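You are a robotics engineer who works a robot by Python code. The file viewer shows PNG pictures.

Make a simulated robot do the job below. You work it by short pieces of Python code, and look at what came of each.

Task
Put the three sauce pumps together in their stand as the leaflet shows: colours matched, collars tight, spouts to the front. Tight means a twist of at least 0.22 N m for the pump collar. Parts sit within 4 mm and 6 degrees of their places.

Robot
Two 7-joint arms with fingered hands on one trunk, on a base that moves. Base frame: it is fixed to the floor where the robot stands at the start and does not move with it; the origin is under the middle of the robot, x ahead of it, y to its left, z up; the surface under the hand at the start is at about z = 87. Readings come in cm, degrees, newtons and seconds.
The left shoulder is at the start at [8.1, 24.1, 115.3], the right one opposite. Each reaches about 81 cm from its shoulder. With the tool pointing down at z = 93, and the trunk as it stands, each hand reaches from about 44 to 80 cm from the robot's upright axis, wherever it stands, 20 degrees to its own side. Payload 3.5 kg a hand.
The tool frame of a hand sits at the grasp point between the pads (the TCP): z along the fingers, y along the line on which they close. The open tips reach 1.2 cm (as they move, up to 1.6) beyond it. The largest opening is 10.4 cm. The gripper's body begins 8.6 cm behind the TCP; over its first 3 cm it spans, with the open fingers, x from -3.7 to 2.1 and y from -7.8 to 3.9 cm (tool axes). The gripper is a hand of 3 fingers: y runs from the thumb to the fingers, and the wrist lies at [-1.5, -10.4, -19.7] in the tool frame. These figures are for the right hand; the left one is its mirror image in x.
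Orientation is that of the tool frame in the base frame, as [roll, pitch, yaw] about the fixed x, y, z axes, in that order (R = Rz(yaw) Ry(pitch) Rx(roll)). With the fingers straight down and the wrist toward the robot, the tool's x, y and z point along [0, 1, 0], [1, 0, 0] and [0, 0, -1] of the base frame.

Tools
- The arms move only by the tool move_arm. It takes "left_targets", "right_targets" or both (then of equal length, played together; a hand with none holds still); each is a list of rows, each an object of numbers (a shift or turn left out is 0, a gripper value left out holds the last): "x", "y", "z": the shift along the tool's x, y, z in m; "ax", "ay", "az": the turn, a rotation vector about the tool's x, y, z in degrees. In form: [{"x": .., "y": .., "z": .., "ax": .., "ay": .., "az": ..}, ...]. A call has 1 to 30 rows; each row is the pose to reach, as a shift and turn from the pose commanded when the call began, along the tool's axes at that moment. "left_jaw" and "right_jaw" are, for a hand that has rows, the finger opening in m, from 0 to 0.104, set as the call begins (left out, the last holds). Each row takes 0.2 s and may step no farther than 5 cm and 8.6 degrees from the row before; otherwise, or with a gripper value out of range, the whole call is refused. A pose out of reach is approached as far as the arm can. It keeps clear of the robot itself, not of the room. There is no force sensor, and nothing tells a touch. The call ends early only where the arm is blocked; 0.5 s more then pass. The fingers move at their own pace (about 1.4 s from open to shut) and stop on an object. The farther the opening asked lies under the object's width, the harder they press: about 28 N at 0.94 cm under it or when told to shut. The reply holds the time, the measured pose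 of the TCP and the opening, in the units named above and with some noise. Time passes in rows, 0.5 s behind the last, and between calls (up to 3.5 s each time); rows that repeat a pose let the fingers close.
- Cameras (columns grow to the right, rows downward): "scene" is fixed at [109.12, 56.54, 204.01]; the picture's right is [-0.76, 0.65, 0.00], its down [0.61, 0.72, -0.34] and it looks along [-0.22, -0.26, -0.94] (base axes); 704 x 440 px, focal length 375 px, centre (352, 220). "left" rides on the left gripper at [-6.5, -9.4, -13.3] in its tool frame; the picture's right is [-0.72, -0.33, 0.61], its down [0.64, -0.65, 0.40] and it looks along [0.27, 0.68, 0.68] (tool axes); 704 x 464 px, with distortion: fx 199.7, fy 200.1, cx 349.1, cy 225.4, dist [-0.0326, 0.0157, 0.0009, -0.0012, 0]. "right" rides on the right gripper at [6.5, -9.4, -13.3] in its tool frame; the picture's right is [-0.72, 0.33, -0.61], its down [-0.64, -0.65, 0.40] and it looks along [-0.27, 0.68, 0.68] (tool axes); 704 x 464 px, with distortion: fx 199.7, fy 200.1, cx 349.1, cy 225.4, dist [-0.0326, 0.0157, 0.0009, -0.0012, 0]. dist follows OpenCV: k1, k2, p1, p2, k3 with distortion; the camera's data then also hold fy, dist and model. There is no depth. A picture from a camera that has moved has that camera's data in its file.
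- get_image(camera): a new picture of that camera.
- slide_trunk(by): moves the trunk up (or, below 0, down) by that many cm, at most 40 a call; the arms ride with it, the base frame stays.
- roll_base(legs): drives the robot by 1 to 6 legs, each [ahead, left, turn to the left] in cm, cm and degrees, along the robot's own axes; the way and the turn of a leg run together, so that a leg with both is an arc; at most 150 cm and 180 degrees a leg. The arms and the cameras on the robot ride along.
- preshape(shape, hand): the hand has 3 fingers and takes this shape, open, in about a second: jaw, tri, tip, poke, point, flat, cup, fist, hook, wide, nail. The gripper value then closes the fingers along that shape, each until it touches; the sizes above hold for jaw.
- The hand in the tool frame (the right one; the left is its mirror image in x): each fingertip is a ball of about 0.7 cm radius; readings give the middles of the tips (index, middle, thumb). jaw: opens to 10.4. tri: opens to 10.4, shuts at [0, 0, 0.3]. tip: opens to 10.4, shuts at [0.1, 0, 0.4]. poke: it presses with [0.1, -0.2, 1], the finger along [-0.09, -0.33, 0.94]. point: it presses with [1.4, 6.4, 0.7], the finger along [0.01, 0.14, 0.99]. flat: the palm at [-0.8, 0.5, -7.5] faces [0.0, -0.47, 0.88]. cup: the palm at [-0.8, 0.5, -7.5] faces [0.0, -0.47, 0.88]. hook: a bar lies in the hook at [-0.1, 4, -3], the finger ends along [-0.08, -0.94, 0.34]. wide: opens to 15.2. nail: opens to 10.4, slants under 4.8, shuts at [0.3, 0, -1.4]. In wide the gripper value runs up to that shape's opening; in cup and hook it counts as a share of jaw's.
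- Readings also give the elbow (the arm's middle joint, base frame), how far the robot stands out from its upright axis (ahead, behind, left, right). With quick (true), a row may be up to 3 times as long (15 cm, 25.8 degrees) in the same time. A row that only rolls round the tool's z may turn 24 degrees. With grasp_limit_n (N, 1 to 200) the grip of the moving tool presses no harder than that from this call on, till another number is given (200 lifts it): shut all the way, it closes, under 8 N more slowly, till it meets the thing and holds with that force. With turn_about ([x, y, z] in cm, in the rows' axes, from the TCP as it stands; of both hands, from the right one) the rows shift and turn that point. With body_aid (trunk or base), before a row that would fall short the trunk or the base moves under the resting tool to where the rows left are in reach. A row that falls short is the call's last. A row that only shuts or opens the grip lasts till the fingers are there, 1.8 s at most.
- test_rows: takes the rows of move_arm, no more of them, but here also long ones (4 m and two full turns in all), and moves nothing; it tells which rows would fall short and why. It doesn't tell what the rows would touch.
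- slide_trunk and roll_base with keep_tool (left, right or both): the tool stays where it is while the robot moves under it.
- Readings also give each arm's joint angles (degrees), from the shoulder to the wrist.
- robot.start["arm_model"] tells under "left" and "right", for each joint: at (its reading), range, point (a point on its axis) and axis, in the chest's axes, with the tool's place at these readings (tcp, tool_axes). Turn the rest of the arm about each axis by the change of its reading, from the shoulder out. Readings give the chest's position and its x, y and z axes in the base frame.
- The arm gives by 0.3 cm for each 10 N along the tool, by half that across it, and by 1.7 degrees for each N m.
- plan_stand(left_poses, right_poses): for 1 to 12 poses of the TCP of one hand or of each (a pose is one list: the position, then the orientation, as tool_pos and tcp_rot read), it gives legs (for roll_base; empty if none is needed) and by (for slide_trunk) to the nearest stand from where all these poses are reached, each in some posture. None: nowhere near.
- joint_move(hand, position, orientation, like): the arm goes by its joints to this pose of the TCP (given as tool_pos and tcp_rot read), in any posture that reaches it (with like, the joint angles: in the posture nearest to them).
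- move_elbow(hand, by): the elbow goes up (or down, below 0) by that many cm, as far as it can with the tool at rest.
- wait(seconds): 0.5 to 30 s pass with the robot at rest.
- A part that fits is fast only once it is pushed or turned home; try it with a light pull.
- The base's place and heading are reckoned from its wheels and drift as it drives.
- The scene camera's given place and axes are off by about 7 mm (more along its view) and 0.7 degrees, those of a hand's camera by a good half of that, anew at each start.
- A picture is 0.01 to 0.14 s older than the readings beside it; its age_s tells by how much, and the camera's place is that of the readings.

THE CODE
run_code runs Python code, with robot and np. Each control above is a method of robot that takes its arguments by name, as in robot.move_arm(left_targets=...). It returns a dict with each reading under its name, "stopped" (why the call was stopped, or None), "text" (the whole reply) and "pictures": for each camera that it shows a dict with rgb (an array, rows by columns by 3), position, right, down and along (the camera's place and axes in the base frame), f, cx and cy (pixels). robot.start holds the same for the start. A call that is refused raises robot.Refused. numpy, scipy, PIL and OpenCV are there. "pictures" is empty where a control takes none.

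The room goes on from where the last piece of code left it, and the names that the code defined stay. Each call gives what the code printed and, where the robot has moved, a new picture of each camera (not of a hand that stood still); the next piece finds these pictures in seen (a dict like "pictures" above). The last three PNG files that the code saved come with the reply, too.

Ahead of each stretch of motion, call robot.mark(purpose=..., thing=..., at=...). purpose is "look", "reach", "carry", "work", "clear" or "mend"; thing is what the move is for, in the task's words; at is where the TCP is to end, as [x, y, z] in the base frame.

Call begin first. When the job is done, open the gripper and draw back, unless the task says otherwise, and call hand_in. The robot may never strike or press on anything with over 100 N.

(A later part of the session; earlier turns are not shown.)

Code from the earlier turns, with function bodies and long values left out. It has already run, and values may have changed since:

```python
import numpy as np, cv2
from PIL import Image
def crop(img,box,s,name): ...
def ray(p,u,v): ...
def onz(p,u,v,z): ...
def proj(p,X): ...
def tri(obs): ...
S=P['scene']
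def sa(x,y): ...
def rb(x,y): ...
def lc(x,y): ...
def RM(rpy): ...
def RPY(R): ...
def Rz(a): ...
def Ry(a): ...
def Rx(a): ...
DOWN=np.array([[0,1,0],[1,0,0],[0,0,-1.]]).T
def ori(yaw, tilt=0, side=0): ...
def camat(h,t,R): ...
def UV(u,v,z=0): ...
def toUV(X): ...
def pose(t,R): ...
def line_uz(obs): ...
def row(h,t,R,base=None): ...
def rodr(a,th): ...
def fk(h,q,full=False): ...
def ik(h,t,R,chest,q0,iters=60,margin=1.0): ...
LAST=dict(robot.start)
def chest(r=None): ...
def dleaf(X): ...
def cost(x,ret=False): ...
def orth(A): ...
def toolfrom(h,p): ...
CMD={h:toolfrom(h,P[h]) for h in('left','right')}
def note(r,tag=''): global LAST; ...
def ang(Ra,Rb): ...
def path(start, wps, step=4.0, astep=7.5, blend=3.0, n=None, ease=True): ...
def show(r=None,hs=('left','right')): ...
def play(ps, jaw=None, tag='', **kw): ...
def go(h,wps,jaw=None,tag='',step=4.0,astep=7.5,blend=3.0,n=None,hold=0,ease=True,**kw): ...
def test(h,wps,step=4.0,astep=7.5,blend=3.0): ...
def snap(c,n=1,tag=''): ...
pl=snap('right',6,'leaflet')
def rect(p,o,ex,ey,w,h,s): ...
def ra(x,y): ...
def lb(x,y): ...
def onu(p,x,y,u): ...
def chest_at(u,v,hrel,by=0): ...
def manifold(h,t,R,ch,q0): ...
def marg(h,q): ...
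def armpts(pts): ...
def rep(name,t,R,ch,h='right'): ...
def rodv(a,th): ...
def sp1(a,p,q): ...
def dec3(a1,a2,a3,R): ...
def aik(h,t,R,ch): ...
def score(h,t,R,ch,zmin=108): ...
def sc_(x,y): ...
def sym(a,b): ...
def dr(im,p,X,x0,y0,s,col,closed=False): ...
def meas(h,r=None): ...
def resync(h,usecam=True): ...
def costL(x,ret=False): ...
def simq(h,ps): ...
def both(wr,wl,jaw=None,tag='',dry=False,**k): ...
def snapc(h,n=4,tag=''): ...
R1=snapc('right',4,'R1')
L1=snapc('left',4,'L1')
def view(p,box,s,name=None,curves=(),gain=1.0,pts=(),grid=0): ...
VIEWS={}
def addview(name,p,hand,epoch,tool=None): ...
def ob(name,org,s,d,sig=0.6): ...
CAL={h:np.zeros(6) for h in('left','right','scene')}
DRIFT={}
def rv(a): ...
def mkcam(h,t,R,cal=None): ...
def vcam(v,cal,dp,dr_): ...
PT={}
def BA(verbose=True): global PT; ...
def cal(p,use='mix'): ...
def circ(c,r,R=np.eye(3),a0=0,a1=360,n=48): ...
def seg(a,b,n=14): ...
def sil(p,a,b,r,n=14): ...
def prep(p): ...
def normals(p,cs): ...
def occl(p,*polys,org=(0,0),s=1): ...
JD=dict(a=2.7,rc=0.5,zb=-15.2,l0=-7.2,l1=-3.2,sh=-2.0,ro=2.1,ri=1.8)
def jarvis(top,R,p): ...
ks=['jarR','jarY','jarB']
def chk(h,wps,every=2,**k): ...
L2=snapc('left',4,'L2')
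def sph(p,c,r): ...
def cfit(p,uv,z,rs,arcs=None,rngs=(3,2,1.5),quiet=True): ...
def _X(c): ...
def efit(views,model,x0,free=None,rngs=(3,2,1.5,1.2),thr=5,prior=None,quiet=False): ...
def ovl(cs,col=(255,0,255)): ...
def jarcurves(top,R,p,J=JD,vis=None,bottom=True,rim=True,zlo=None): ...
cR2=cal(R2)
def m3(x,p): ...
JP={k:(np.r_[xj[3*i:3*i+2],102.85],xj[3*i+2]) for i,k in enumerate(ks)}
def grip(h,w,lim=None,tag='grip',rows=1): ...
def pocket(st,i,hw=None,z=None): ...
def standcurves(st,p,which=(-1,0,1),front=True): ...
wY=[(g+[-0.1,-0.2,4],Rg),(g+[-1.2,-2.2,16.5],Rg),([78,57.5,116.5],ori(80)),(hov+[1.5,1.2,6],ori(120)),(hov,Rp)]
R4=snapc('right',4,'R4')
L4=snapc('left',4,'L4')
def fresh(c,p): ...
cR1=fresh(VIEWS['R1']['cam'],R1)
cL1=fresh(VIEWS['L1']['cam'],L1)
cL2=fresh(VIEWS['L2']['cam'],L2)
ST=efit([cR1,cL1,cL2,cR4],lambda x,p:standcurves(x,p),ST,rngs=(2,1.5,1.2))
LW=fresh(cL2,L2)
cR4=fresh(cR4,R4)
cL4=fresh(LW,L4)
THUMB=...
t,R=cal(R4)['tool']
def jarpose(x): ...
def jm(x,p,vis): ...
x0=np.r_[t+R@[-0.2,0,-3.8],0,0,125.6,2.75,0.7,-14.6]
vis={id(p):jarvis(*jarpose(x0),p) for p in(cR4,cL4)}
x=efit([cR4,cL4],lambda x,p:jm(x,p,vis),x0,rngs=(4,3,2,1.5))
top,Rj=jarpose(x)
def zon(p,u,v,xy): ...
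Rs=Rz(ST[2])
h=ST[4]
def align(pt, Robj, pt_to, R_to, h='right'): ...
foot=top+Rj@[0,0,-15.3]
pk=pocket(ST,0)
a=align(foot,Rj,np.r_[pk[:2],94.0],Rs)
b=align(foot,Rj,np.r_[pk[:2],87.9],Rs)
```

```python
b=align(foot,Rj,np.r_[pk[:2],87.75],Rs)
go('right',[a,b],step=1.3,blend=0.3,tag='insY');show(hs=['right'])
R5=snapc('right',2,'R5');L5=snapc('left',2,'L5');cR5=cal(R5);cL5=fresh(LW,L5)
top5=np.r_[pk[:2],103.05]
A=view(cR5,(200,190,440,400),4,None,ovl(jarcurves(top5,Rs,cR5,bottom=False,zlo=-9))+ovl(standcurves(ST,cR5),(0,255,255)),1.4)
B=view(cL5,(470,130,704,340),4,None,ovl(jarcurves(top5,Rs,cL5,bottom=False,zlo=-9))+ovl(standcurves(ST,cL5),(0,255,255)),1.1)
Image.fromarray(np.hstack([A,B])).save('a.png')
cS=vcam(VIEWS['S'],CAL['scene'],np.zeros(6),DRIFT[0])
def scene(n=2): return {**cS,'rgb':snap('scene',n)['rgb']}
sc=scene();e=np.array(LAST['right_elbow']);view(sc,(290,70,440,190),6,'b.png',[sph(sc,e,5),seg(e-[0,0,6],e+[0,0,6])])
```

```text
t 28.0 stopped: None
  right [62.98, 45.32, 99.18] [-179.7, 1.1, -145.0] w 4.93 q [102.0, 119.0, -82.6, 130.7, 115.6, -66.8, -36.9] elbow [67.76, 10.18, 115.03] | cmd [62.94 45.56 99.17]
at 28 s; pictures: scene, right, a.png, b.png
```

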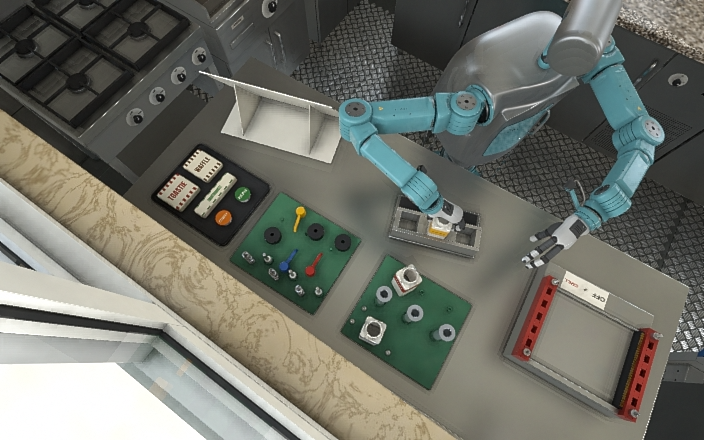

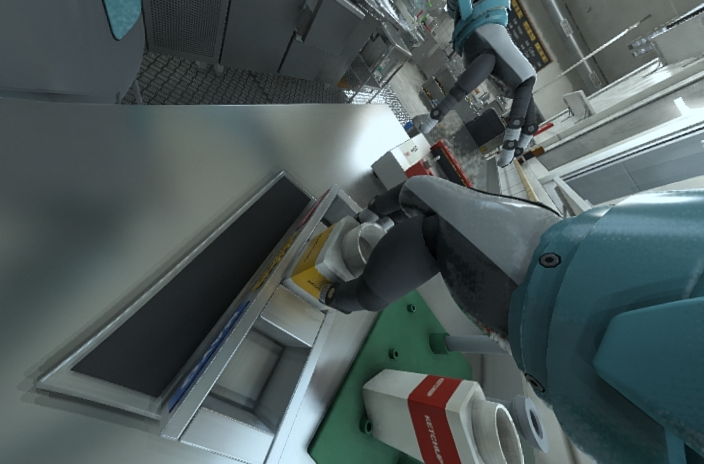

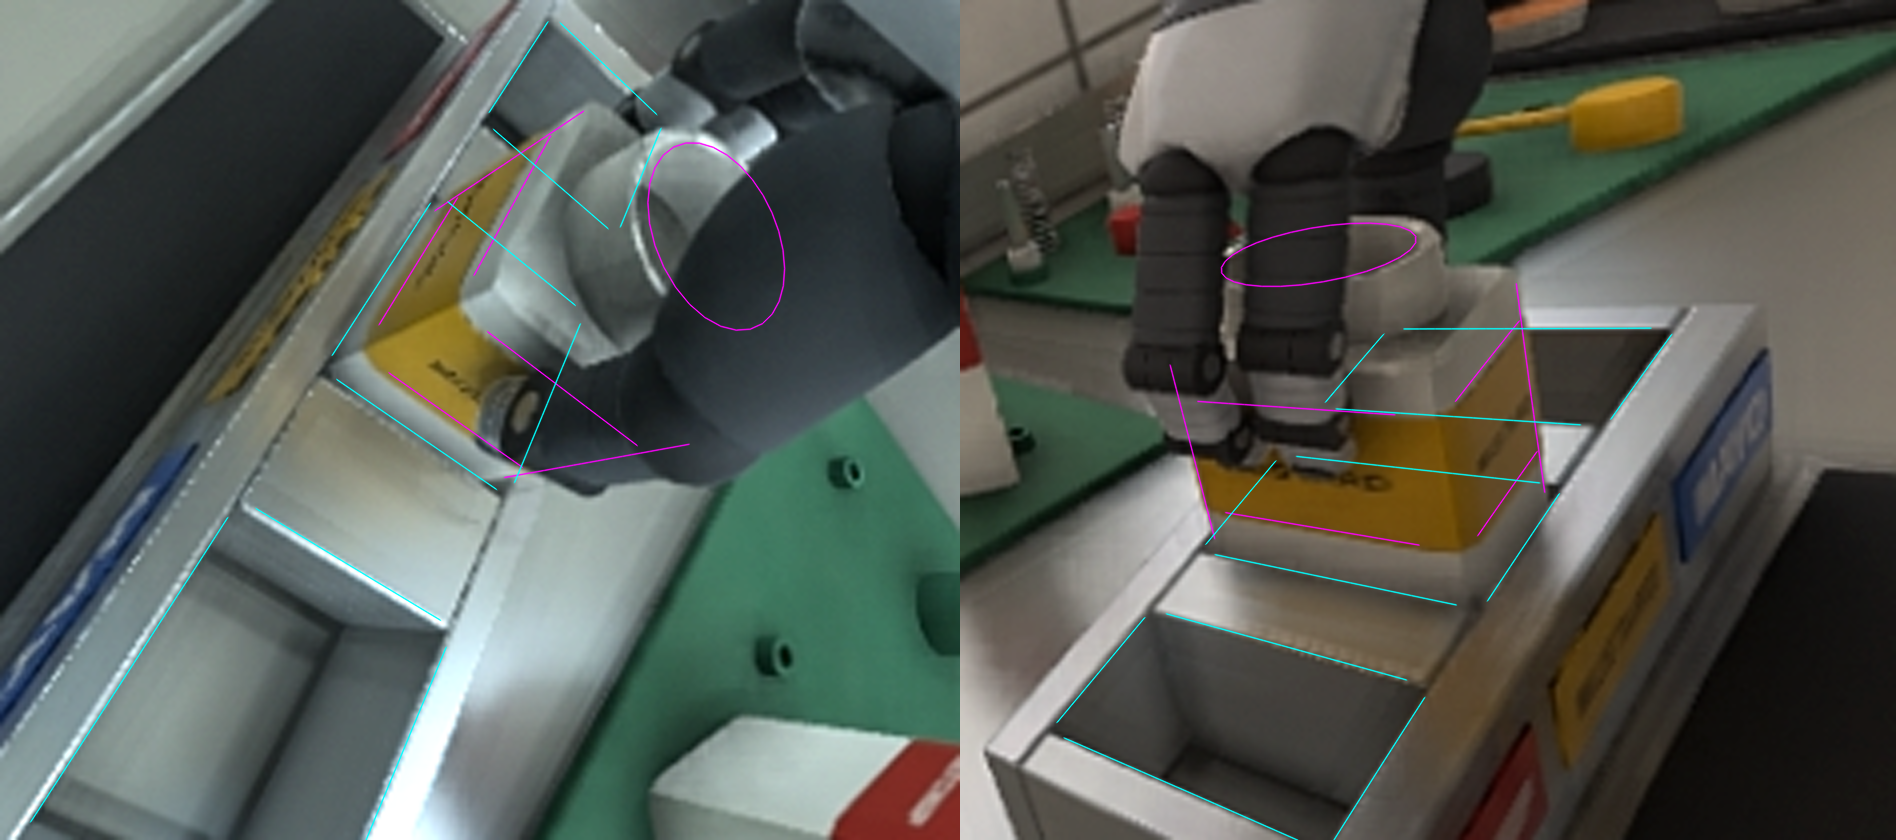

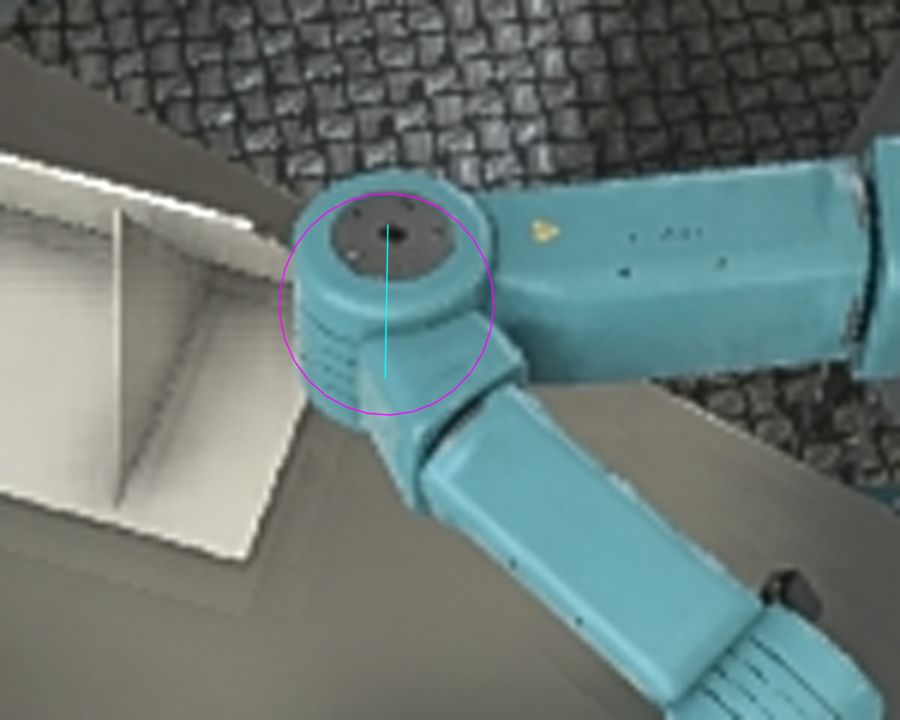

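```python
def release(w,wps,thing,nxt=None,hold=1,**k):
    # open in place, then flow away along wps
    t,R=CMD['right'];robot.mark(purpose='clear',thing=thing,at=[float(a) for a in wps[0][0]])
    play({'right':[CMD['right']]*hold},{'right':w},'release')
    if nxt: robot.mark(purpose='reach',thing=nxt,at=[float(a) for a in wps[-1][0]])
    return go('right',wps,**k)
top,yw=JP['jarR'];top=top+[-0.06,-0.08,0];Rg=ori(yw);g=np.r_[top[:2],99.0]+Rg@[0.2,0,0]
t,R=CMD['right']
w=[(t+[0,0,8],R),(g+[0,0,8.5],Rg),(g,Rg)]
if chk('right',w,blend=2.0):
    release(7.4,w,'yellow jar','red jar',blend=2.0,tag='toR');show(hs=['right'])
    R6=snapc('right',2,'R6');cR6=cal(R6);L6=snapc('left',3,'L6');cL6=fresh(LW,L6)
    A=view(cR6,(200,190,440,400),4,None,ovl(jarcurves(top,Rz(yw),cR6)),1.4)
    B=view(cL6,(470,130,704,340),4,None,ovl(jarcurves(top5,Rs,cL6,bottom=False,zlo=-9))+ovl(standcurves(ST,cL6),(0,255,255)),1.1)
    Image.fromarray(np.hstack([A,B])).save('a.png')
```

```text
[ 62.9  45.6 104.8] [104. 115. -72. 128. 120. -76. -31.] 0.0 elbow uv [ 69. -10. 115.]
   [ 66.9  46.8 107.2] [103. 113. -67. 120. 117. -79. -25.] 0.0 elbow uv [ 70.  -9. 116.]
   [ 72.5  48.7 107.3] [101. 110. -67. 112. 110. -77. -18.] 0.0 elbow uv [ 71.  -8. 116.]
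   [ 78.2  50.5 107.4] [ 98. 107. -66. 103. 102. -75. -10.] 0.0 elbow uv [ 72.  -6. 116.]
   [ 81.8  51.7 104.6] [ 95. 105. -69.  99.  97. -69.  -5.] 0.0 elbow uv [ 72.  -6. 117.]
   [81.8 51.7 99. ] [ 93. 108. -78. 101.  97. -57.  -6.] 0.0 elbow uv [ 72.  -7. 116.]
12 every row is in reach
t 32.7 stopped: None
  right [81.85, 51.63, 99.17] [-180.0, -0.1, 168.3] w 7.42 q [92.6, 107.6, -78.4, 101.0, 96.9, -57.3, -6.1] elbow [70.35, 15.16, 116.66] | cmd [81.77 51.65 99.  ]
at 33 s; pictures: scene, right, a.png
```

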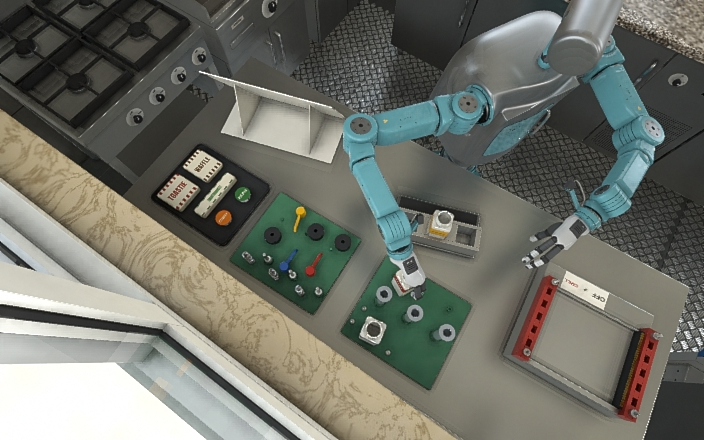

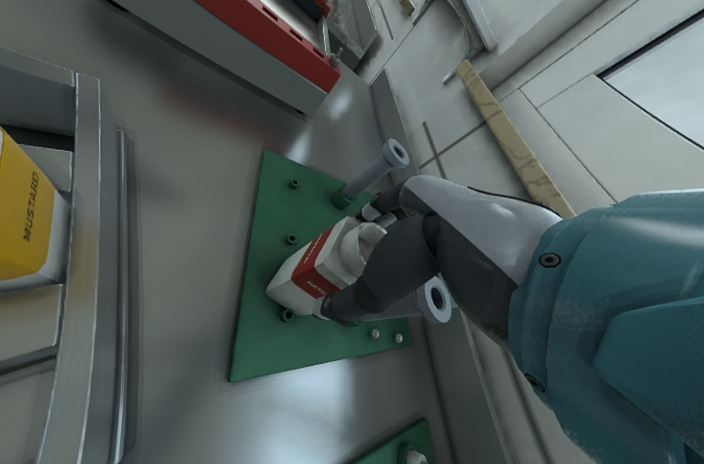

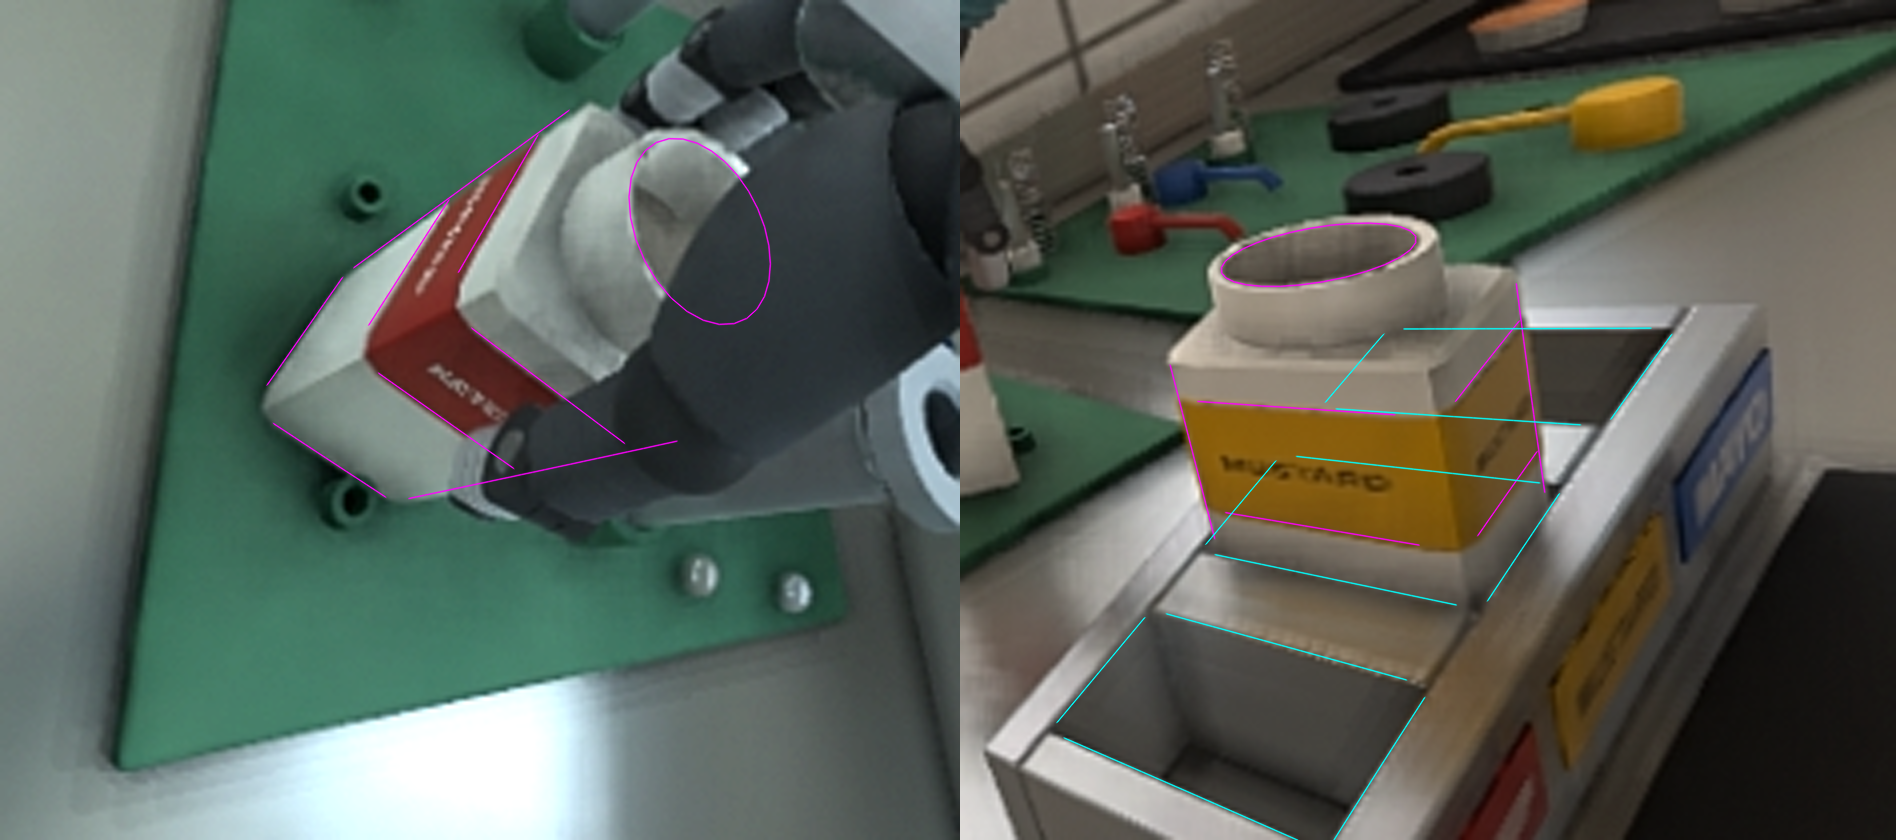

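```python
g,Rg=CMD['right'];Rp=ori(ST[2]);pk=pocket(ST,1)
hov=np.r_[pk[:2],106.3]+Rp@[0.2,0,0]
w=[(g+[0,0,5],Rg),([74,55,107.5],ori(100)),(hov+[5,3.6,1.2],Rp),(hov,Rp)]
if chk('right',w,blend=2.5,every=3):
    grip('right',0,15);print(LAST['right_grip_width'])
    robot.mark(purpose='carry',thing='red jar',at=[float(pk[0]),float(pk[1]),99.2])
    go('right',w,blend=2.5,tag='carryR',hold=1);show(hs=['right'])
def refine(c,model,prior=(.06,.06,.06,.1,.1,.1),quiet=True):
    # small pose correction of one picture from known edges
    def mv(x): 
        return lambda X:(X-c['position'])@rv(x[3:]).T+c['position']+x[:3]
    def m(x,p): 
        f=mv(x);return [(f(a[0]),a[1]) if isinstance(a,tuple) else f(a) for a in model(p)]
    x=efit([c],m,np.zeros(6),rngs=(2.5,1.5,1.2),prior=prior,quiet=quiet);Ri=rv(x[3:]).T;q=dict(c)
    q['position']=c['position']-Ri@x[:3]
    for k in('right','down','along'): q[k]=Ri@c[k]
    print('  view shift',x.round(2));return q
JARB=[(415,500),(530,340),(780,150),(850,110),(1300,0),(1300,420),(1080,570),(850,630),(600,630)]
def measure_jar(i,yaw,x_in=-0.2,zin=-3.8,hide=(),useleft=True):
    p=snapc('right',3,'jar');c=cal(p);occl(c,JARB,org=(180,190),s=5);t,R=c['tool']
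    for j in hide:
        X=np.array([pocket(ST,j)+Rs@[a,b,z] for a in(-3,3) for b in(-3,3) for z in(0,9.3)]);occl(c,cv2.convexHull(proj(c,X).astype(np.float32))[:,0])
    c=refine(c,lambda p:standcurves(ST,p));c=fresh(c,p);occl(c,THUMB,org=(180,190),s=5)
    l=fresh(LW,snapc('left',3,'jar'))
    X=t+np.array([[a,b,z] for a in(-2.2,1.7) for b in(2.5,6.5) for z in(1.2,-12)])@R.T;occl(l,cv2.convexHull(proj(l,X).astype(np.float32))[:,0])
    for j in hide:
        if j>i:
            X=np.array([pocket(ST,j)+Rs@[a,b,z] for a in(-3,3) for b in(-3,3) for z in(0,8.3)]);occl(l,cv2.convexHull(proj(l,X).astype(np.float32))[:,0])
    x0=np.r_[t+R@[x_in,0,zin],0,0,yaw,2.83,0.85,-14.6];vis={id(q):jarvis(*jarpose(x0),q) for q in(c,l)}
    x=efit([c,l],lambda x,p:jm(x,p,vis),x0,free=range(6),rngs=(5,4,3,2,1.5))
    top,Rj=jarpose(x);foot=top+Rj@[0,0,-15.3];print('foot',foot,'pocket',pocket(ST,i),'in tool',R.T@(top-t))
    u=proj(l,top+Rj@[0,0,-9])[0]
    A=view(c,(200,190,440,400),4,None,ovl(jm(x,c,vis))+ovl(standcurves(ST,c),(0,255,255)),1.4)
    B=view(l,(480,max(0,u[1]-105),704,max(0,u[1]-105)+210),4,None,ovl(jm(x,l,vis))+ovl(standcurves(ST,l),(0,255,255)),1.1)
    Image.fromarray(np.hstack([A,B[:840]])).save('a.png');return foot,Rj
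foot,Rj=measure_jar(1,ST[2],hide=[0])
```

```text
[ 81.2  51.9 103.8] [ 95. 105. -71.  99.  98. -67.  -6.] 0.0 elbow uv [ 72.  -6. 117.]
   [ 74.1  54.8 107.3] [ 98.  99. -65. 102. 105. -76. -15.] 0.0 elbow uv [ 74.  -3. 116.]
   [ 65.1  56.1 107.5] [ 99.  94. -65. 110. 112. -78. -21.] 0.0 elbow uv [ 76.  -1. 116.]
   [ 57.7  52.8 106.3] [ 99.  98. -65. 127. 114. -73. -14.] 0.0 elbow uv [ 74.  -3. 116.]
11 every row is in reach
4.99
t 37.0 stopped: None
  right [57.72, 52.91, 106.3] [180.0, 0.2, -144.8] w 4.91 q [95.5, 98.1, -61.3, 127.5, 114.4, -72.7, -13.7] elbow [71.74, 19.65, 116.36] | cmd [ 57.75  52.78 106.3 ]
  view shift [-0.03  0.02 -0.11  0.02  0.03 -0.01]
fit [57.92, 52.89, 110.21, -0.76, -0.59, 125.52, 2.83, 0.85, -14.6] n 199 mad 0.2 sd [0.02, 0.02, 0.01, 0.08, 0.14, 0.24]
foot [58.   53.14 94.92] pocket [57.91 52.9  93.85] in tool [-0.24 -0.17 -3.91]
at 37 s; pictures: scene, right, a.png
```

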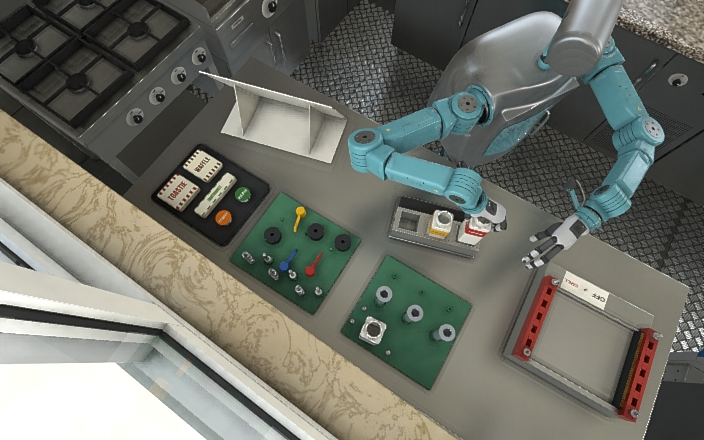

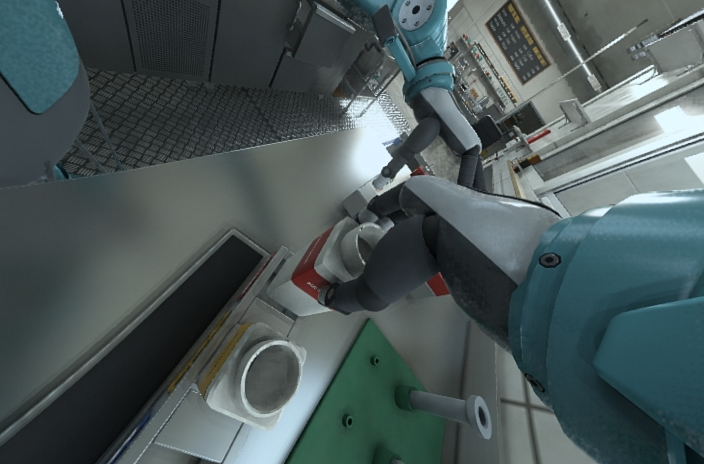

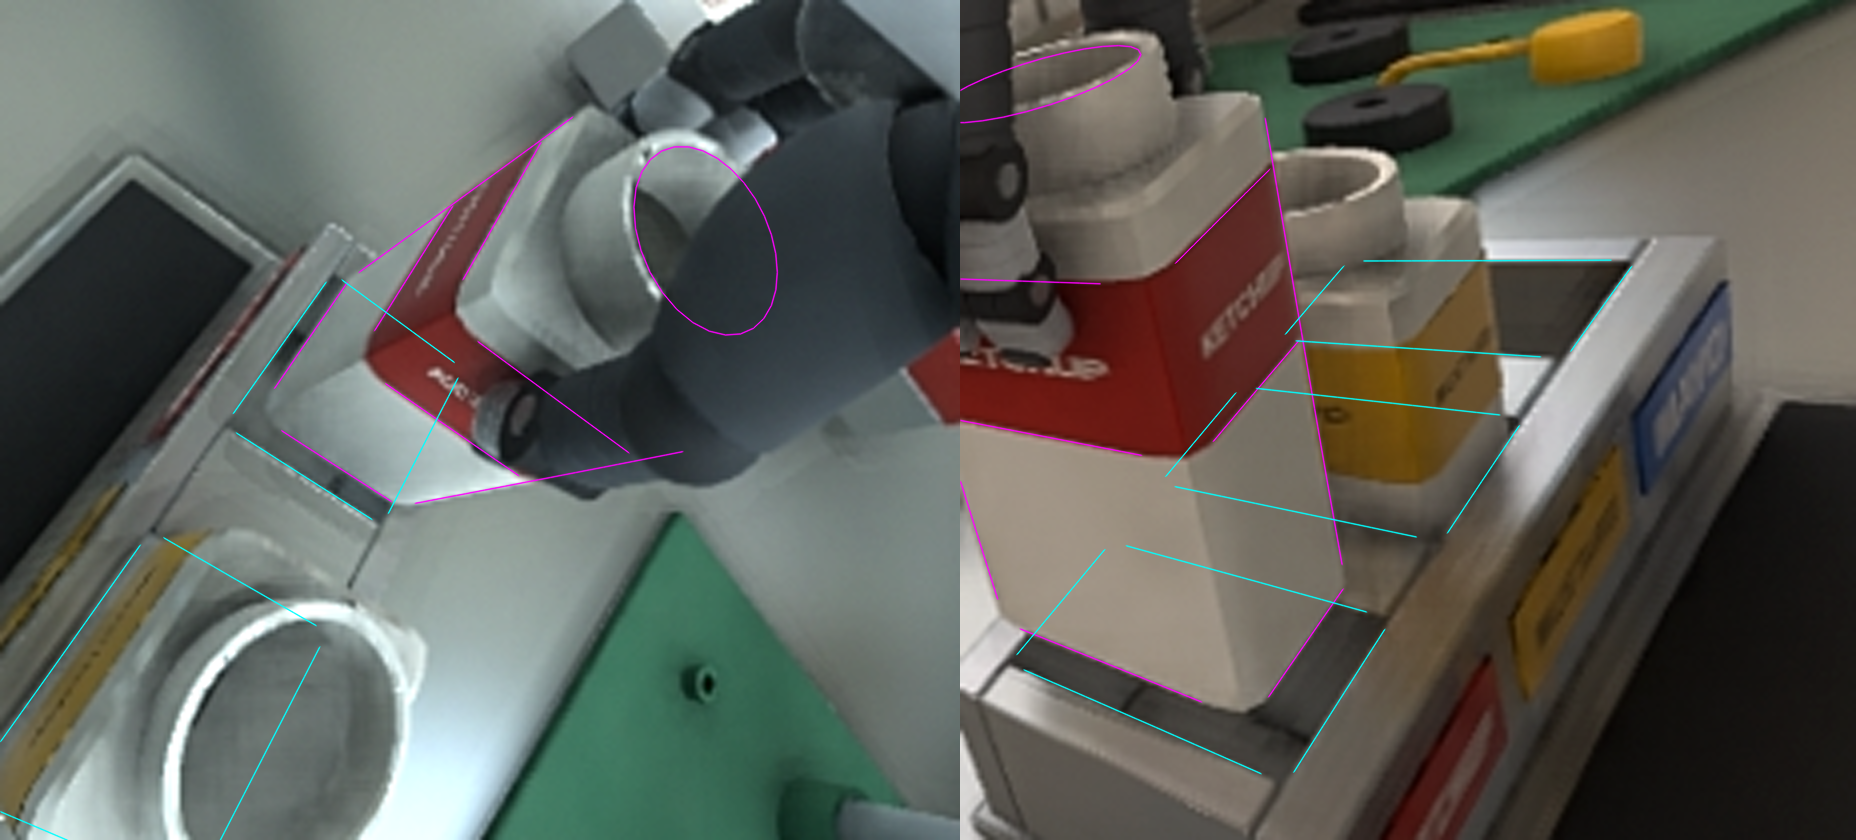

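```python
pk=pocket(ST,1)
a=align(foot,Rj,np.r_[pk[:2],94.2],Rs);b=align(foot,Rj,np.r_[pk[:2],87.72],Rs)
if test('right',[a,b],step=1.3,blend=0.3):
    go('right',[a,b],step=1.3,blend=0.3,tag='insR');show(hs=['right'])
l=fresh(LW,snapc('left',2))
view(l,(460,130,704,400),4,'a.png',ovl(jarcurves(np.r_[pk[:2],103.03],Rs,l,bottom=False,zlo=-9))+ovl(standcurves(ST,l),(0,255,255)),1.1)
pb=pocket(ST,-1);leafc=np.array([69.1,1.6,112.8])
for yaw in(-54.5,35.5,125.5,215.5):
    for z in(100,107):
        Q,E,d=aik('right',np.r_[pb[:2],z],ori(yaw),chest());print(yaw,z,round(d,1))
        if Q is not None:
            for q,e in list(zip(Q,E))[::3]: print('    ',q.round(0),toUV(e).round(0),np.linalg.norm(e-leafc).round(1))
```

```text
7 every row is in reach
t 38.9 stopped: None
  right [57.6, 52.81, 99.23] [-179.2, -0.6, -144.7] w 4.91 q [89.7, 101.8, -71.0, 131.4, 108.6, -60.5, -18.0] elbow [71.31, 18.29, 116.28] | cmd [57.72 52.72 99.11]
-54.5 100 26.8
     [  57.   -3.   40.  137.  -98. -115.   13.] [60. 34. 96.] 56.1
     [  67.  -12.   48.  137. -102. -101.   16.] [ 57.  38. 100.] 59.7
     [  78.  -21.   58.  137. -106.  -87.   19.] [ 54.  41. 105.] 62.3
     [163.  -9. 136. 137. 157. -34. 114.] [ 54.  28. 141.] 56.3
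     [ 13. 144. -24. 137. 109. -78. 160.] [ 66.   5. 138.] 35.6
     [ 21. 131. -22. 137. 104. -92. 164.] [ 69.   1. 134.] 29.7
     [  29.  119.  -23.  137.  100. -106.  167.] [ 72.  -1. 128.] 24.3
-54.5 107 28.9
     [  72.    0.   35.  132. -110. -111.    4.] [ 63.  37. 103.] 57.1
     [  81.  -10.   43.  132. -114.  -98.   10.] [ 60.  40. 107.] 60.4
     [  91.  -19.   53.  132. -119.  -85.   16.] [ 56.  42. 112.] 62.7
     [ 25. 143. -19. 132. 115. -94. 152.] [ 64.   1. 138.] 32.6
     [  31.  130.  -15.  132.  111. -107.  157.] [ 68.  -2. 133.] 27.2
35.5 100 19.3
35.5 107 22.2
125.5 100 33.7
     [ 146.   16.   97.  121. -117.  -90. -170.] [ 68.  25. 135.] 50.0
     [ 159.   18.  101.  121. -125.  -79. -164.] [ 66.  21. 138.] 47.4
     [-64.  51.  95. 121. 119. -87. -50.] [ 63. -13. 110.] 7.4
     [-44.  51.  87. 121. 113. -99. -44.] [ 65. -11. 105.] 12.0
     [ -24.   50.   80.  121.  108. -111.  -39.] [ 66.  -7. 100.] 17.8
     [ 62. 138. -70. 121. 150. -57. -80.] [ 61. -11. 128.] 18.3
     [ 78. 134. -73. 121. 137. -65. -67.] [ 62. -13. 122.] 12.4
     [ 97. 130. -79. 121. 127. -75. -58.] [ 62. -14. 116.] 7.7
     [116. 129. -85. 121. 119. -87. -50.] [ 63. -13. 110.] 7.4
     [136. 129. -93. 121. 113. -99. -44.] [ 65. -11. 105.] 12.0
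     [ 156.  130. -100.  121.  108. -111.  -39.] [ 66.  -7. 100.] 17.8
125.5 107 35.4
     [ 138.   10.   83.  117. -118. -111. -170.] [ 67.  29. 133.] 52.7
     [ 150.    9.   89.  117. -123.  -99. -164.] [ 65.  26. 137.] 51.6
     [ 163.   10.   96.  117. -130.  -89. -156.] [ 62.  21. 140.] 49.5
     [ -56.   59.  104.  117.  123. -100.  -39.] [ 67. -11. 110.] 9.1
     [ -32.   60.   92.  117.  118. -111.  -32.] [ 69.  -7. 106.] 14.3
     [ 60. 141. -58. 117. 155. -67. -75.] [ 59. -11. 130.] 20.4
     [ 75. 135. -59. 117. 144. -74. -63.] [ 61. -13. 124.] 14.4
     [ 91. 129. -62. 117. 135. -83. -53.] [ 63. -13. 119.] 9.2
     [110. 124. -69. 117. 127. -93. -44.] [ 65. -12. 113.] 7.2
     [ 132.  120.  -80.  117.  121. -104.  -37.] [ 68. -10. 108.] 10.7
215.5 100 38.5
     [  98.   -0.   79.  109. -128. -114.  104.] [ 65.  38. 114.] 57.8
     [ 110.   -1.   88.  109. -134. -104.  113.] [ 65.  38. 120.] 58.2
     [ 122.   -1.   98.  109. -140.  -96.  122.] [ 64.  37. 125.] 57.7
     [ 133.    2.  107.  109. -148.  -88.  132.] [ 64.  34. 130.] 56.2
     [ 144.    6.  116.  109. -157.  -82.  143.] [ 64.  30. 134.] 53.9
     [   3.  144.  -39.  109.  160.  -81. -166.] [ 68.   9. 138.] 37.5
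     [  12.  135.  -36.  109.  151.  -86. -155.] [ 69.   4. 135.] 32.1
     [  23.  125.  -35.  109.  143.  -93. -144.] [ 71.  -0. 131.] 26.8
     [  36.  116.  -38.  109.  136. -101. -135.] [ 72.  -3. 126.] 21.9
     [  59.  107.  -49.  109.  130. -111. -126.] [ 73.  -4. 121.] 18.3
215.5 107 40.0
     [ 110.   -0.   76.  105. -140. -115.  105.] [ 65.  38. 121.] 57.8
     [ 122.   -2.   86.  105. -145. -107.  115.] [ 64.  37. 126.] 57.9
     [ 133.   -2.   96.  105. -151. -101.  126.] [ 63.  35. 131.] 57.2
     [ 144.    0.  106.  105. -158.  -95.  137.] [ 62.  31. 135.] 55.5
     [  12.  146.  -37.  105.  160.  -94. -163.] [ 66.   6. 139.] 36.4
     [  20.  137.  -32.  105.  153.  -99. -151.] [ 67.   2. 136.] 31.3
     [  28.  127.  -29.  105.  146. -105. -140.] [ 69.  -1. 132.] 26.3
     [  39.  117.  -28.  105.  141. -113. -130.] [ 71.  -3. 127.] 22.0
at 39 s; pictures: scene, right, a.png
```

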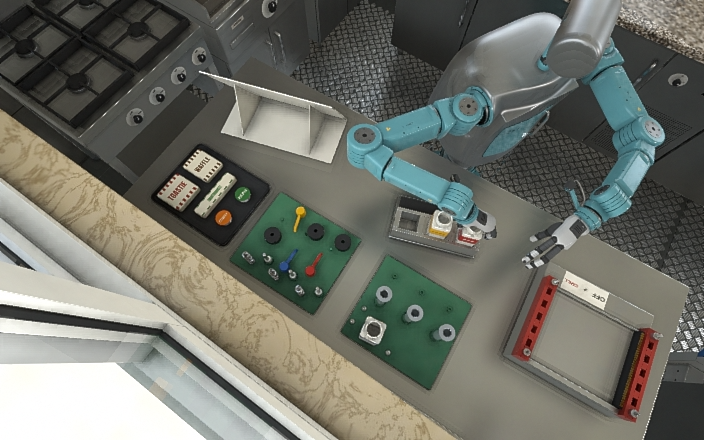

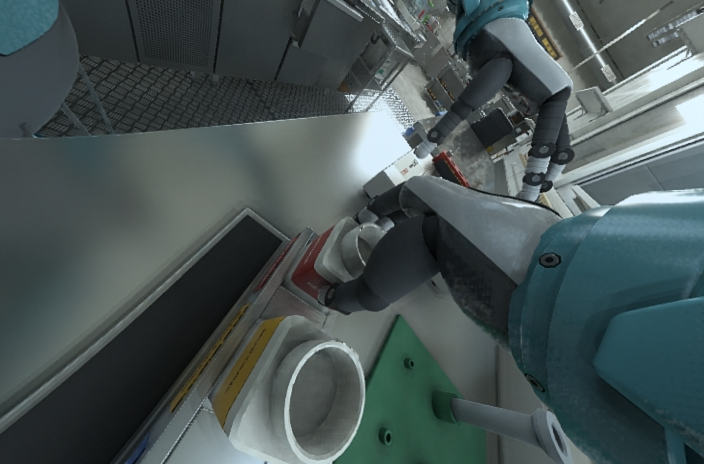

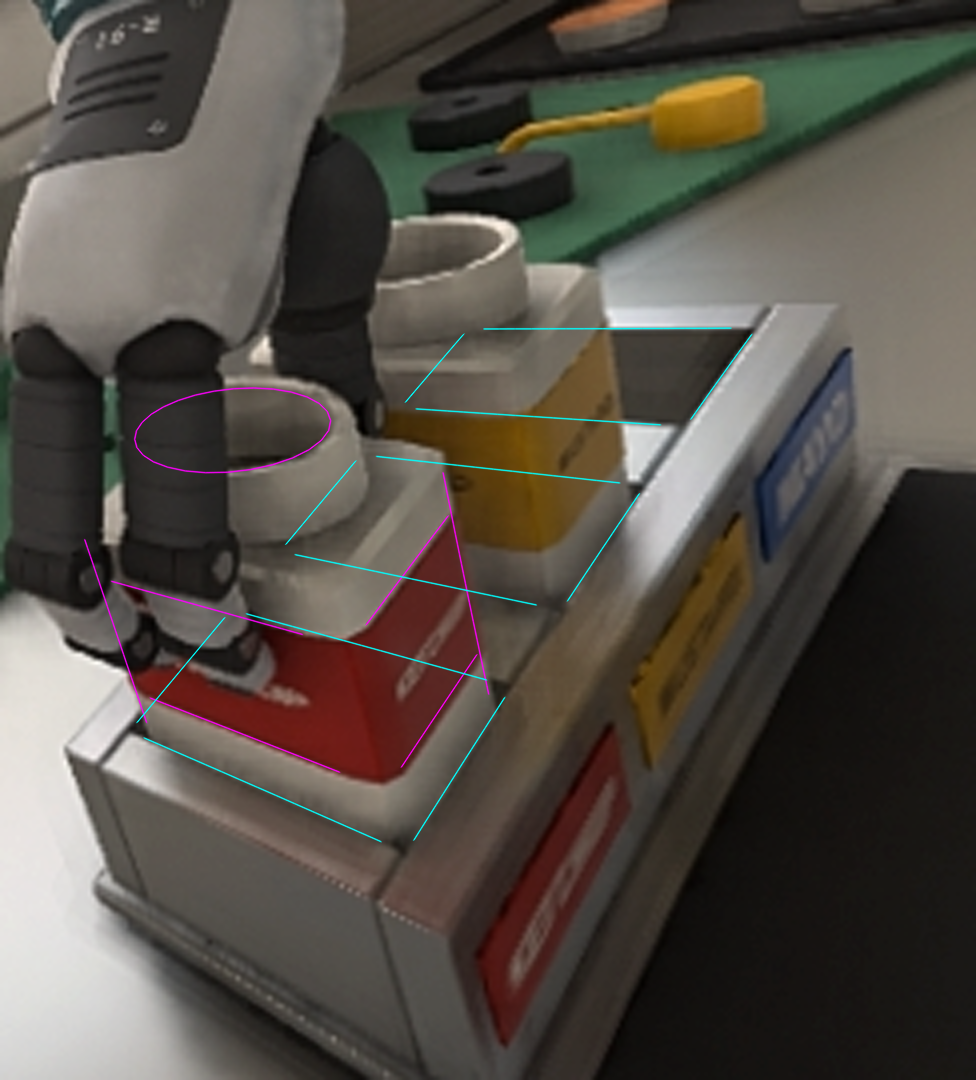

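```python
tl_,Rl_=toolfrom('right',pl);cpl={**pl,**vcam(dict(hand='right',tool=(tl_,Rl_)),CAL['right'],np.zeros(6),DRIFT[0])}
A=view(cpl,(290,50,360,120),8,None,grid=10,gain=1.5);B=view(cpl,(240,370,310,440),8,None,grid=10,gain=1.5);C=view({**cS,'rgb':S['rgb']},(300,80,370,150),8,None,grid=10)
Image.fromarray(np.hstack([A,B,C])).save('a.png')
```

```text
at 39 s; pictures: a.png
```

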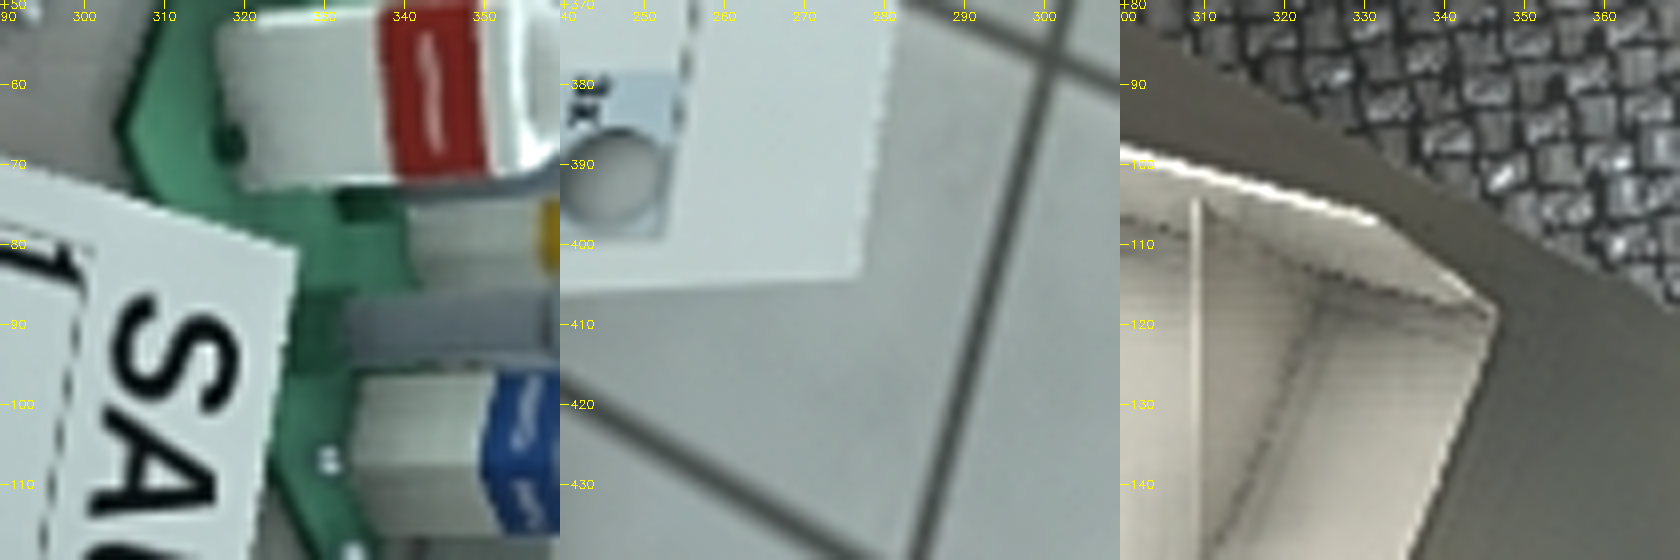

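```python
TL,e1=tri([(cpl,326.7,80.8),(cS,331.8,107),(VIEWS['R0']['cam'],343,192)]);TR,e2=tri([(cpl,277,404),(cS,198.7,71.2)]);BL=onz(cS,346.5,118.5,87.2)
print(TL,e1,TR,e2,BL,toUV(TL))
LEAF=dict(tl=TL,tr=TR,bl=BL)
def leafpts():
    a,b,c=LEAF['tl'],LEAF['tr'],LEAF['bl'];return np.vstack([seg(a,b,45),seg(a,c,32),seg(a+(b-a)*.1,c+(b-a)*.1,16)])
def armgap(q,X,ch=None,h='right'):
    cp,cR=ch or chest();p,R,pts,axs=fk(h,q,True);pts=pts@cR.T+cp;axs=axs@cR.T;X=np.atleast_2d(X)
    def cyl(c,a,r,hl):
        d=X-c;z=d@a;rr=np.linalg.norm(d-z[:,None]*a,axis=1);return np.hypot(np.maximum(rr-r,0),np.maximum(np.abs(z)-hl,0)).min()
    def cap(a,b,r):
        s=np.clip((X-a)@(b-a)/((b-a)@(b-a)),0,1);return (np.linalg.norm(X-a-s[:,None]*(b-a),axis=1)-r).min()
    ua=pts[1]+axs[2]*((pts[3]-pts[1])@axs[2]);fa=pts[5]+axs[4]*((pts[3]-pts[5])@axs[4])
    return min(cyl(pts[3],axs[3],4.7,5.7),cap(pts[1],pts[1]+(ua-pts[1])*.9,5.0),cap(fa+(pts[5]-fa)*.12,pts[5],4.5),cyl(pts[5],axs[5],4.7,5.5))
def jarpts(which=(-1,0,1),h=9.4): return np.array([pocket(ST,i)+[a,b,h] for i in which for a,b in((0,0),(2,0),(-2,0),(0,2),(0,-2))])
def sim(wps,start=None,q0=None,every=2,h='right',pr=True,jh=9.4,**k):
    ps=path(start or CMD[h],wps,**k);q=np.array(q0 if q0 is not None else LAST[h+'_joint angles']);ch=chest();rows=[]
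    for t,R in ps:
        q,e,pts=ik(h,t,R,ch,q);rows.append((t,q,e,toUV(pts[3]),armgap(q,leafpts()),armgap(q,jarpts(h=jh))))
    if pr:
        for t,q,e,el,g1,g2 in rows[::-every][::-1]: print('  ',t.round(1),q.round(0),round(e,2),el.round(0),'leaf',g1.round(1),'jars',g2.round(1))
    print('rows',len(ps),'max err',round(max(r[2] for r in rows),2),'min leaf',min(r[4] for r in rows).round(1),'min jars',min(r[5] for r in rows).round(1),'min margin',min(marg(h,r[1]).min() for r in rows).round(0),'q end',q.round(0))
    return ps[-1],q
top,yw=JP['jarB'];top=top+[-0.06,-0.08,0];Rg=ori(yw);g=np.r_[top[:2],100.2]+Rg@[0.2,0,0];t,R=CMD['right']
w1=[(t+[0,0,8],R),(g+[0,0,7],Rg),(g,Rg)]
e,q=sim(w1,blend=2.0,every=3)
pk=pocket(ST,-1);hov=np.r_[pk[:2],107.5]+Rp@[0.2,0,0]
w2=[(g+[0,0,5],Rg),(g+[-1,-1,16],Rg),([82,45,116.5],ori(80)),(hov+[3,0,5],ori(122)),(hov,Rp),(hov-[0,0,7.1],Rp)]
e,q=sim(w2,e,q,blend=2.0,every=3)
```

```text
[ 68.84   1.35 113.23] [0.19, 0.24, 0.28] [ 92.   -33.89 113.32] [0.09, 0.09] [56.65 -7.09 87.2 ] [ 66.03 -19.53 113.23]
   [ 57.7  52.7 101. ] [ 91. 101. -69. 130. 111. -64. -18.] 0.0 [ 74.  -4. 116.] leaf 11.0 jars 11.4
   [ 61.8  53.1 107.1] [ 96. 100. -60. 122. 112. -75. -10.] 0.0 [ 74.  -4. 116.] leaf 11.4 jars 14.5
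   [ 70.6  53.8 107.1] [ 94. 103. -60. 113. 103. -74.  -2.] 0.0 [ 73.  -5. 117.] leaf 10.4 jars 15.5
   [ 79.4  54.6 107.2] [ 92. 100. -60. 102.  91. -75.   9.] 0.0 [ 74.  -3. 117.] leaf 11.5 jars 14.6
   [ 88.2  55.4 107.2] [ 91.  93. -57.  86.  76. -78.  19.] 0.0 [ 76.  -0. 116.] leaf 14.6 jars 11.8
   [ 96.9  56.1 107.2] [ 95.  80. -55.  62.  58. -82.  25.] 0.01 [ 78.   6. 116.] leaf 20.8 jars 8.4
   [ 98.9  56.3 100.2] [ 85.  80. -58.  60.  60. -71.  32.] 0.0 [ 78.   6. 114.] leaf 20.2 jars 7.0
rows 19 max err 0.01 min leaf 10.4 min jars 7.0 min margin 14.0 q end [ 85.  80. -58.  60.  60. -71.  32.]
   [ 98.4  55.8 110.2] [102.  74. -53.  53.  49. -87.  22.] 0.01 [ 79.   9. 117.] leaf 23.3 jars 7.7
   [ 94.6  53.1 116.3] [109.  77. -49.  62.  53. -97.  12.] 0.01 [ 78.   7. 118.] leaf 21.8 jars 9.2
   [ 88.   48.9 116.4] [104.  92. -48.  80.  77. -98.   2.] 0.0 [ 76.  -0. 117.] leaf 14.8 jars 12.8
   [ 81.5  44.7 116.3] [ 106.  102.  -50.   90.   98. -100.  -11.] 0.0 [ 73.  -5. 116.] leaf 9.6 jars 16.0
   [ 75.7  41.  114.2] [ 109.  111.  -56.   99.  115. -101.  -27.] 0.0 [ 70.  -8. 115.] leaf 5.8 jars 18.4
   [ 69.8  38.1 110.1] [ 114.  119.  -65.  111.  126. -100.  -40.] 0.0 [ 67. -11. 113.] leaf 3.0 jars 20.2
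   [ 68.2  38.1 100.4] [115. 129. -84. 121. 120. -87. -50.] 0.0 [ 63. -13. 111.] leaf 1.8 jars 14.4
rows 21 max err 0.01 min leaf 1.8 min jars 7.3 min margin 12.0 q end [115. 129. -84. 121. 120. -87. -50.]
at 39 s; pictures: none, as the robot has not moved
```

```python
e1,q1=sim(w1,blend=2.0,pr=False)
w2=[(g+[0,0,4],Rg),([99.5,47.5,106.5],ori(45)),([92,41.5,107.5],ori(70)),(hov+[5,0,1],ori(120)),(hov,Rp)]
e,q=sim(w2+[(hov-[0,0,7.1],Rp)],e1,q1,blend=2.5,every=2)
ps=path(e1,w2,blend=2.5,n=60);print('min dist to cyl1',min(np.linalg.norm(t[:2]-PT['cyl1'][:2]) for t,R in ps))
```

```text
rows 19 max err 0.01 min leaf 10.4 min jars 7.0 min margin 14.0 q end [ 85.  80. -58.  60.  60. -71.  32.]
   [ 99.   54.7 104.6] [ 90.  81. -55.  59.  60. -77.  24.] 0.0 [ 78.   5. 115.] leaf 19.9 jars 8.3
   [ 99.2  48.2 106.3] [ 89.  92. -53.  61.  76. -75.   2.] 0.01 [ 76.   0. 116.] leaf 15.1 jars 11.6
   [ 95.5  44.3 107. ] [ 89. 103. -58.  70.  93. -75. -12.] 0.01 [ 73.  -5. 117.] leaf 10.4 jars 15.9
   [ 90.9  41.3 107.6] [ 92. 111. -61.  79. 104. -78. -24.] 0.0 [ 70.  -8. 117.] leaf 7.5 jars 19.1
   [ 85.4  40.3 107.9] [ 96. 116. -63.  88. 112. -82. -33.] 0.0 [ 69. -10. 117.] leaf 6.0 jars 20.6
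   [ 79.9  39.3 108.1] [ 99. 119. -64.  96. 119. -87. -41.] 0.0 [ 67. -11. 116.] leaf 4.5 jars 21.2
   [ 74.3  38.3 108.4] [102. 122. -64. 104. 125. -92. -47.] 0.0 [ 66. -12. 116.] leaf 3.5 jars 21.5
   [ 68.4  38.1 106.1] [104. 126. -69. 117. 128. -89. -48.] 0.0 [ 64. -13. 115.] leaf 2.3 jars 19.2
   [ 68.2  38.1 100.4] [106. 130. -81. 121. 124. -81. -53.] 0.0 [ 63. -14. 114.] leaf 1.9 jars 14.4
rows 18 max err 0.01 min leaf 1.9 min jars 7.3 min margin 17.0 q end [106. 130. -81. 121. 124. -81. -53.]
min dist to cyl1 8.07186860260893
at 39 s; pictures: none, as the robot has not moved
```

```python
if test('right',w1,blend=2.0):
    release(6.9,w1,'red jar','blue jar',blend=2.0,tag='toB');show(hs=['right'])
    R7=snapc('right',3,'R7');cR7=cal(R7);l=fresh(LW,snapc('left',3,'L7'))
    A=view(cR7,(200,190,440,400),4,None,ovl(jarcurves(top,Rz(yw),cR7)),1.4)
    B=view(l,(470,170,704,380),4,None,ovl(jarcurves(np.r_[pocket(ST,1)[:2],103.03],Rs,l,bottom=False,zlo=-9))+ovl(standcurves(ST,l),(0,255,255)),1.1)
    Image.fromarray(np.hstack([A,B])).save('a.png')
```

```text
19 every row is in reach
t 44.3 stopped: None
  right [98.88, 56.34, 100.22] [-179.9, 0.2, 115.5] w 6.98 q [82.0, 79.7, -54.4, 59.3, 58.9, -71.8, 31.7] elbow [72.74, 29.49, 114.06] | cmd [ 98.86  56.28 100.2 ]
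at 44 s; pictures: scene, right, a.png
```

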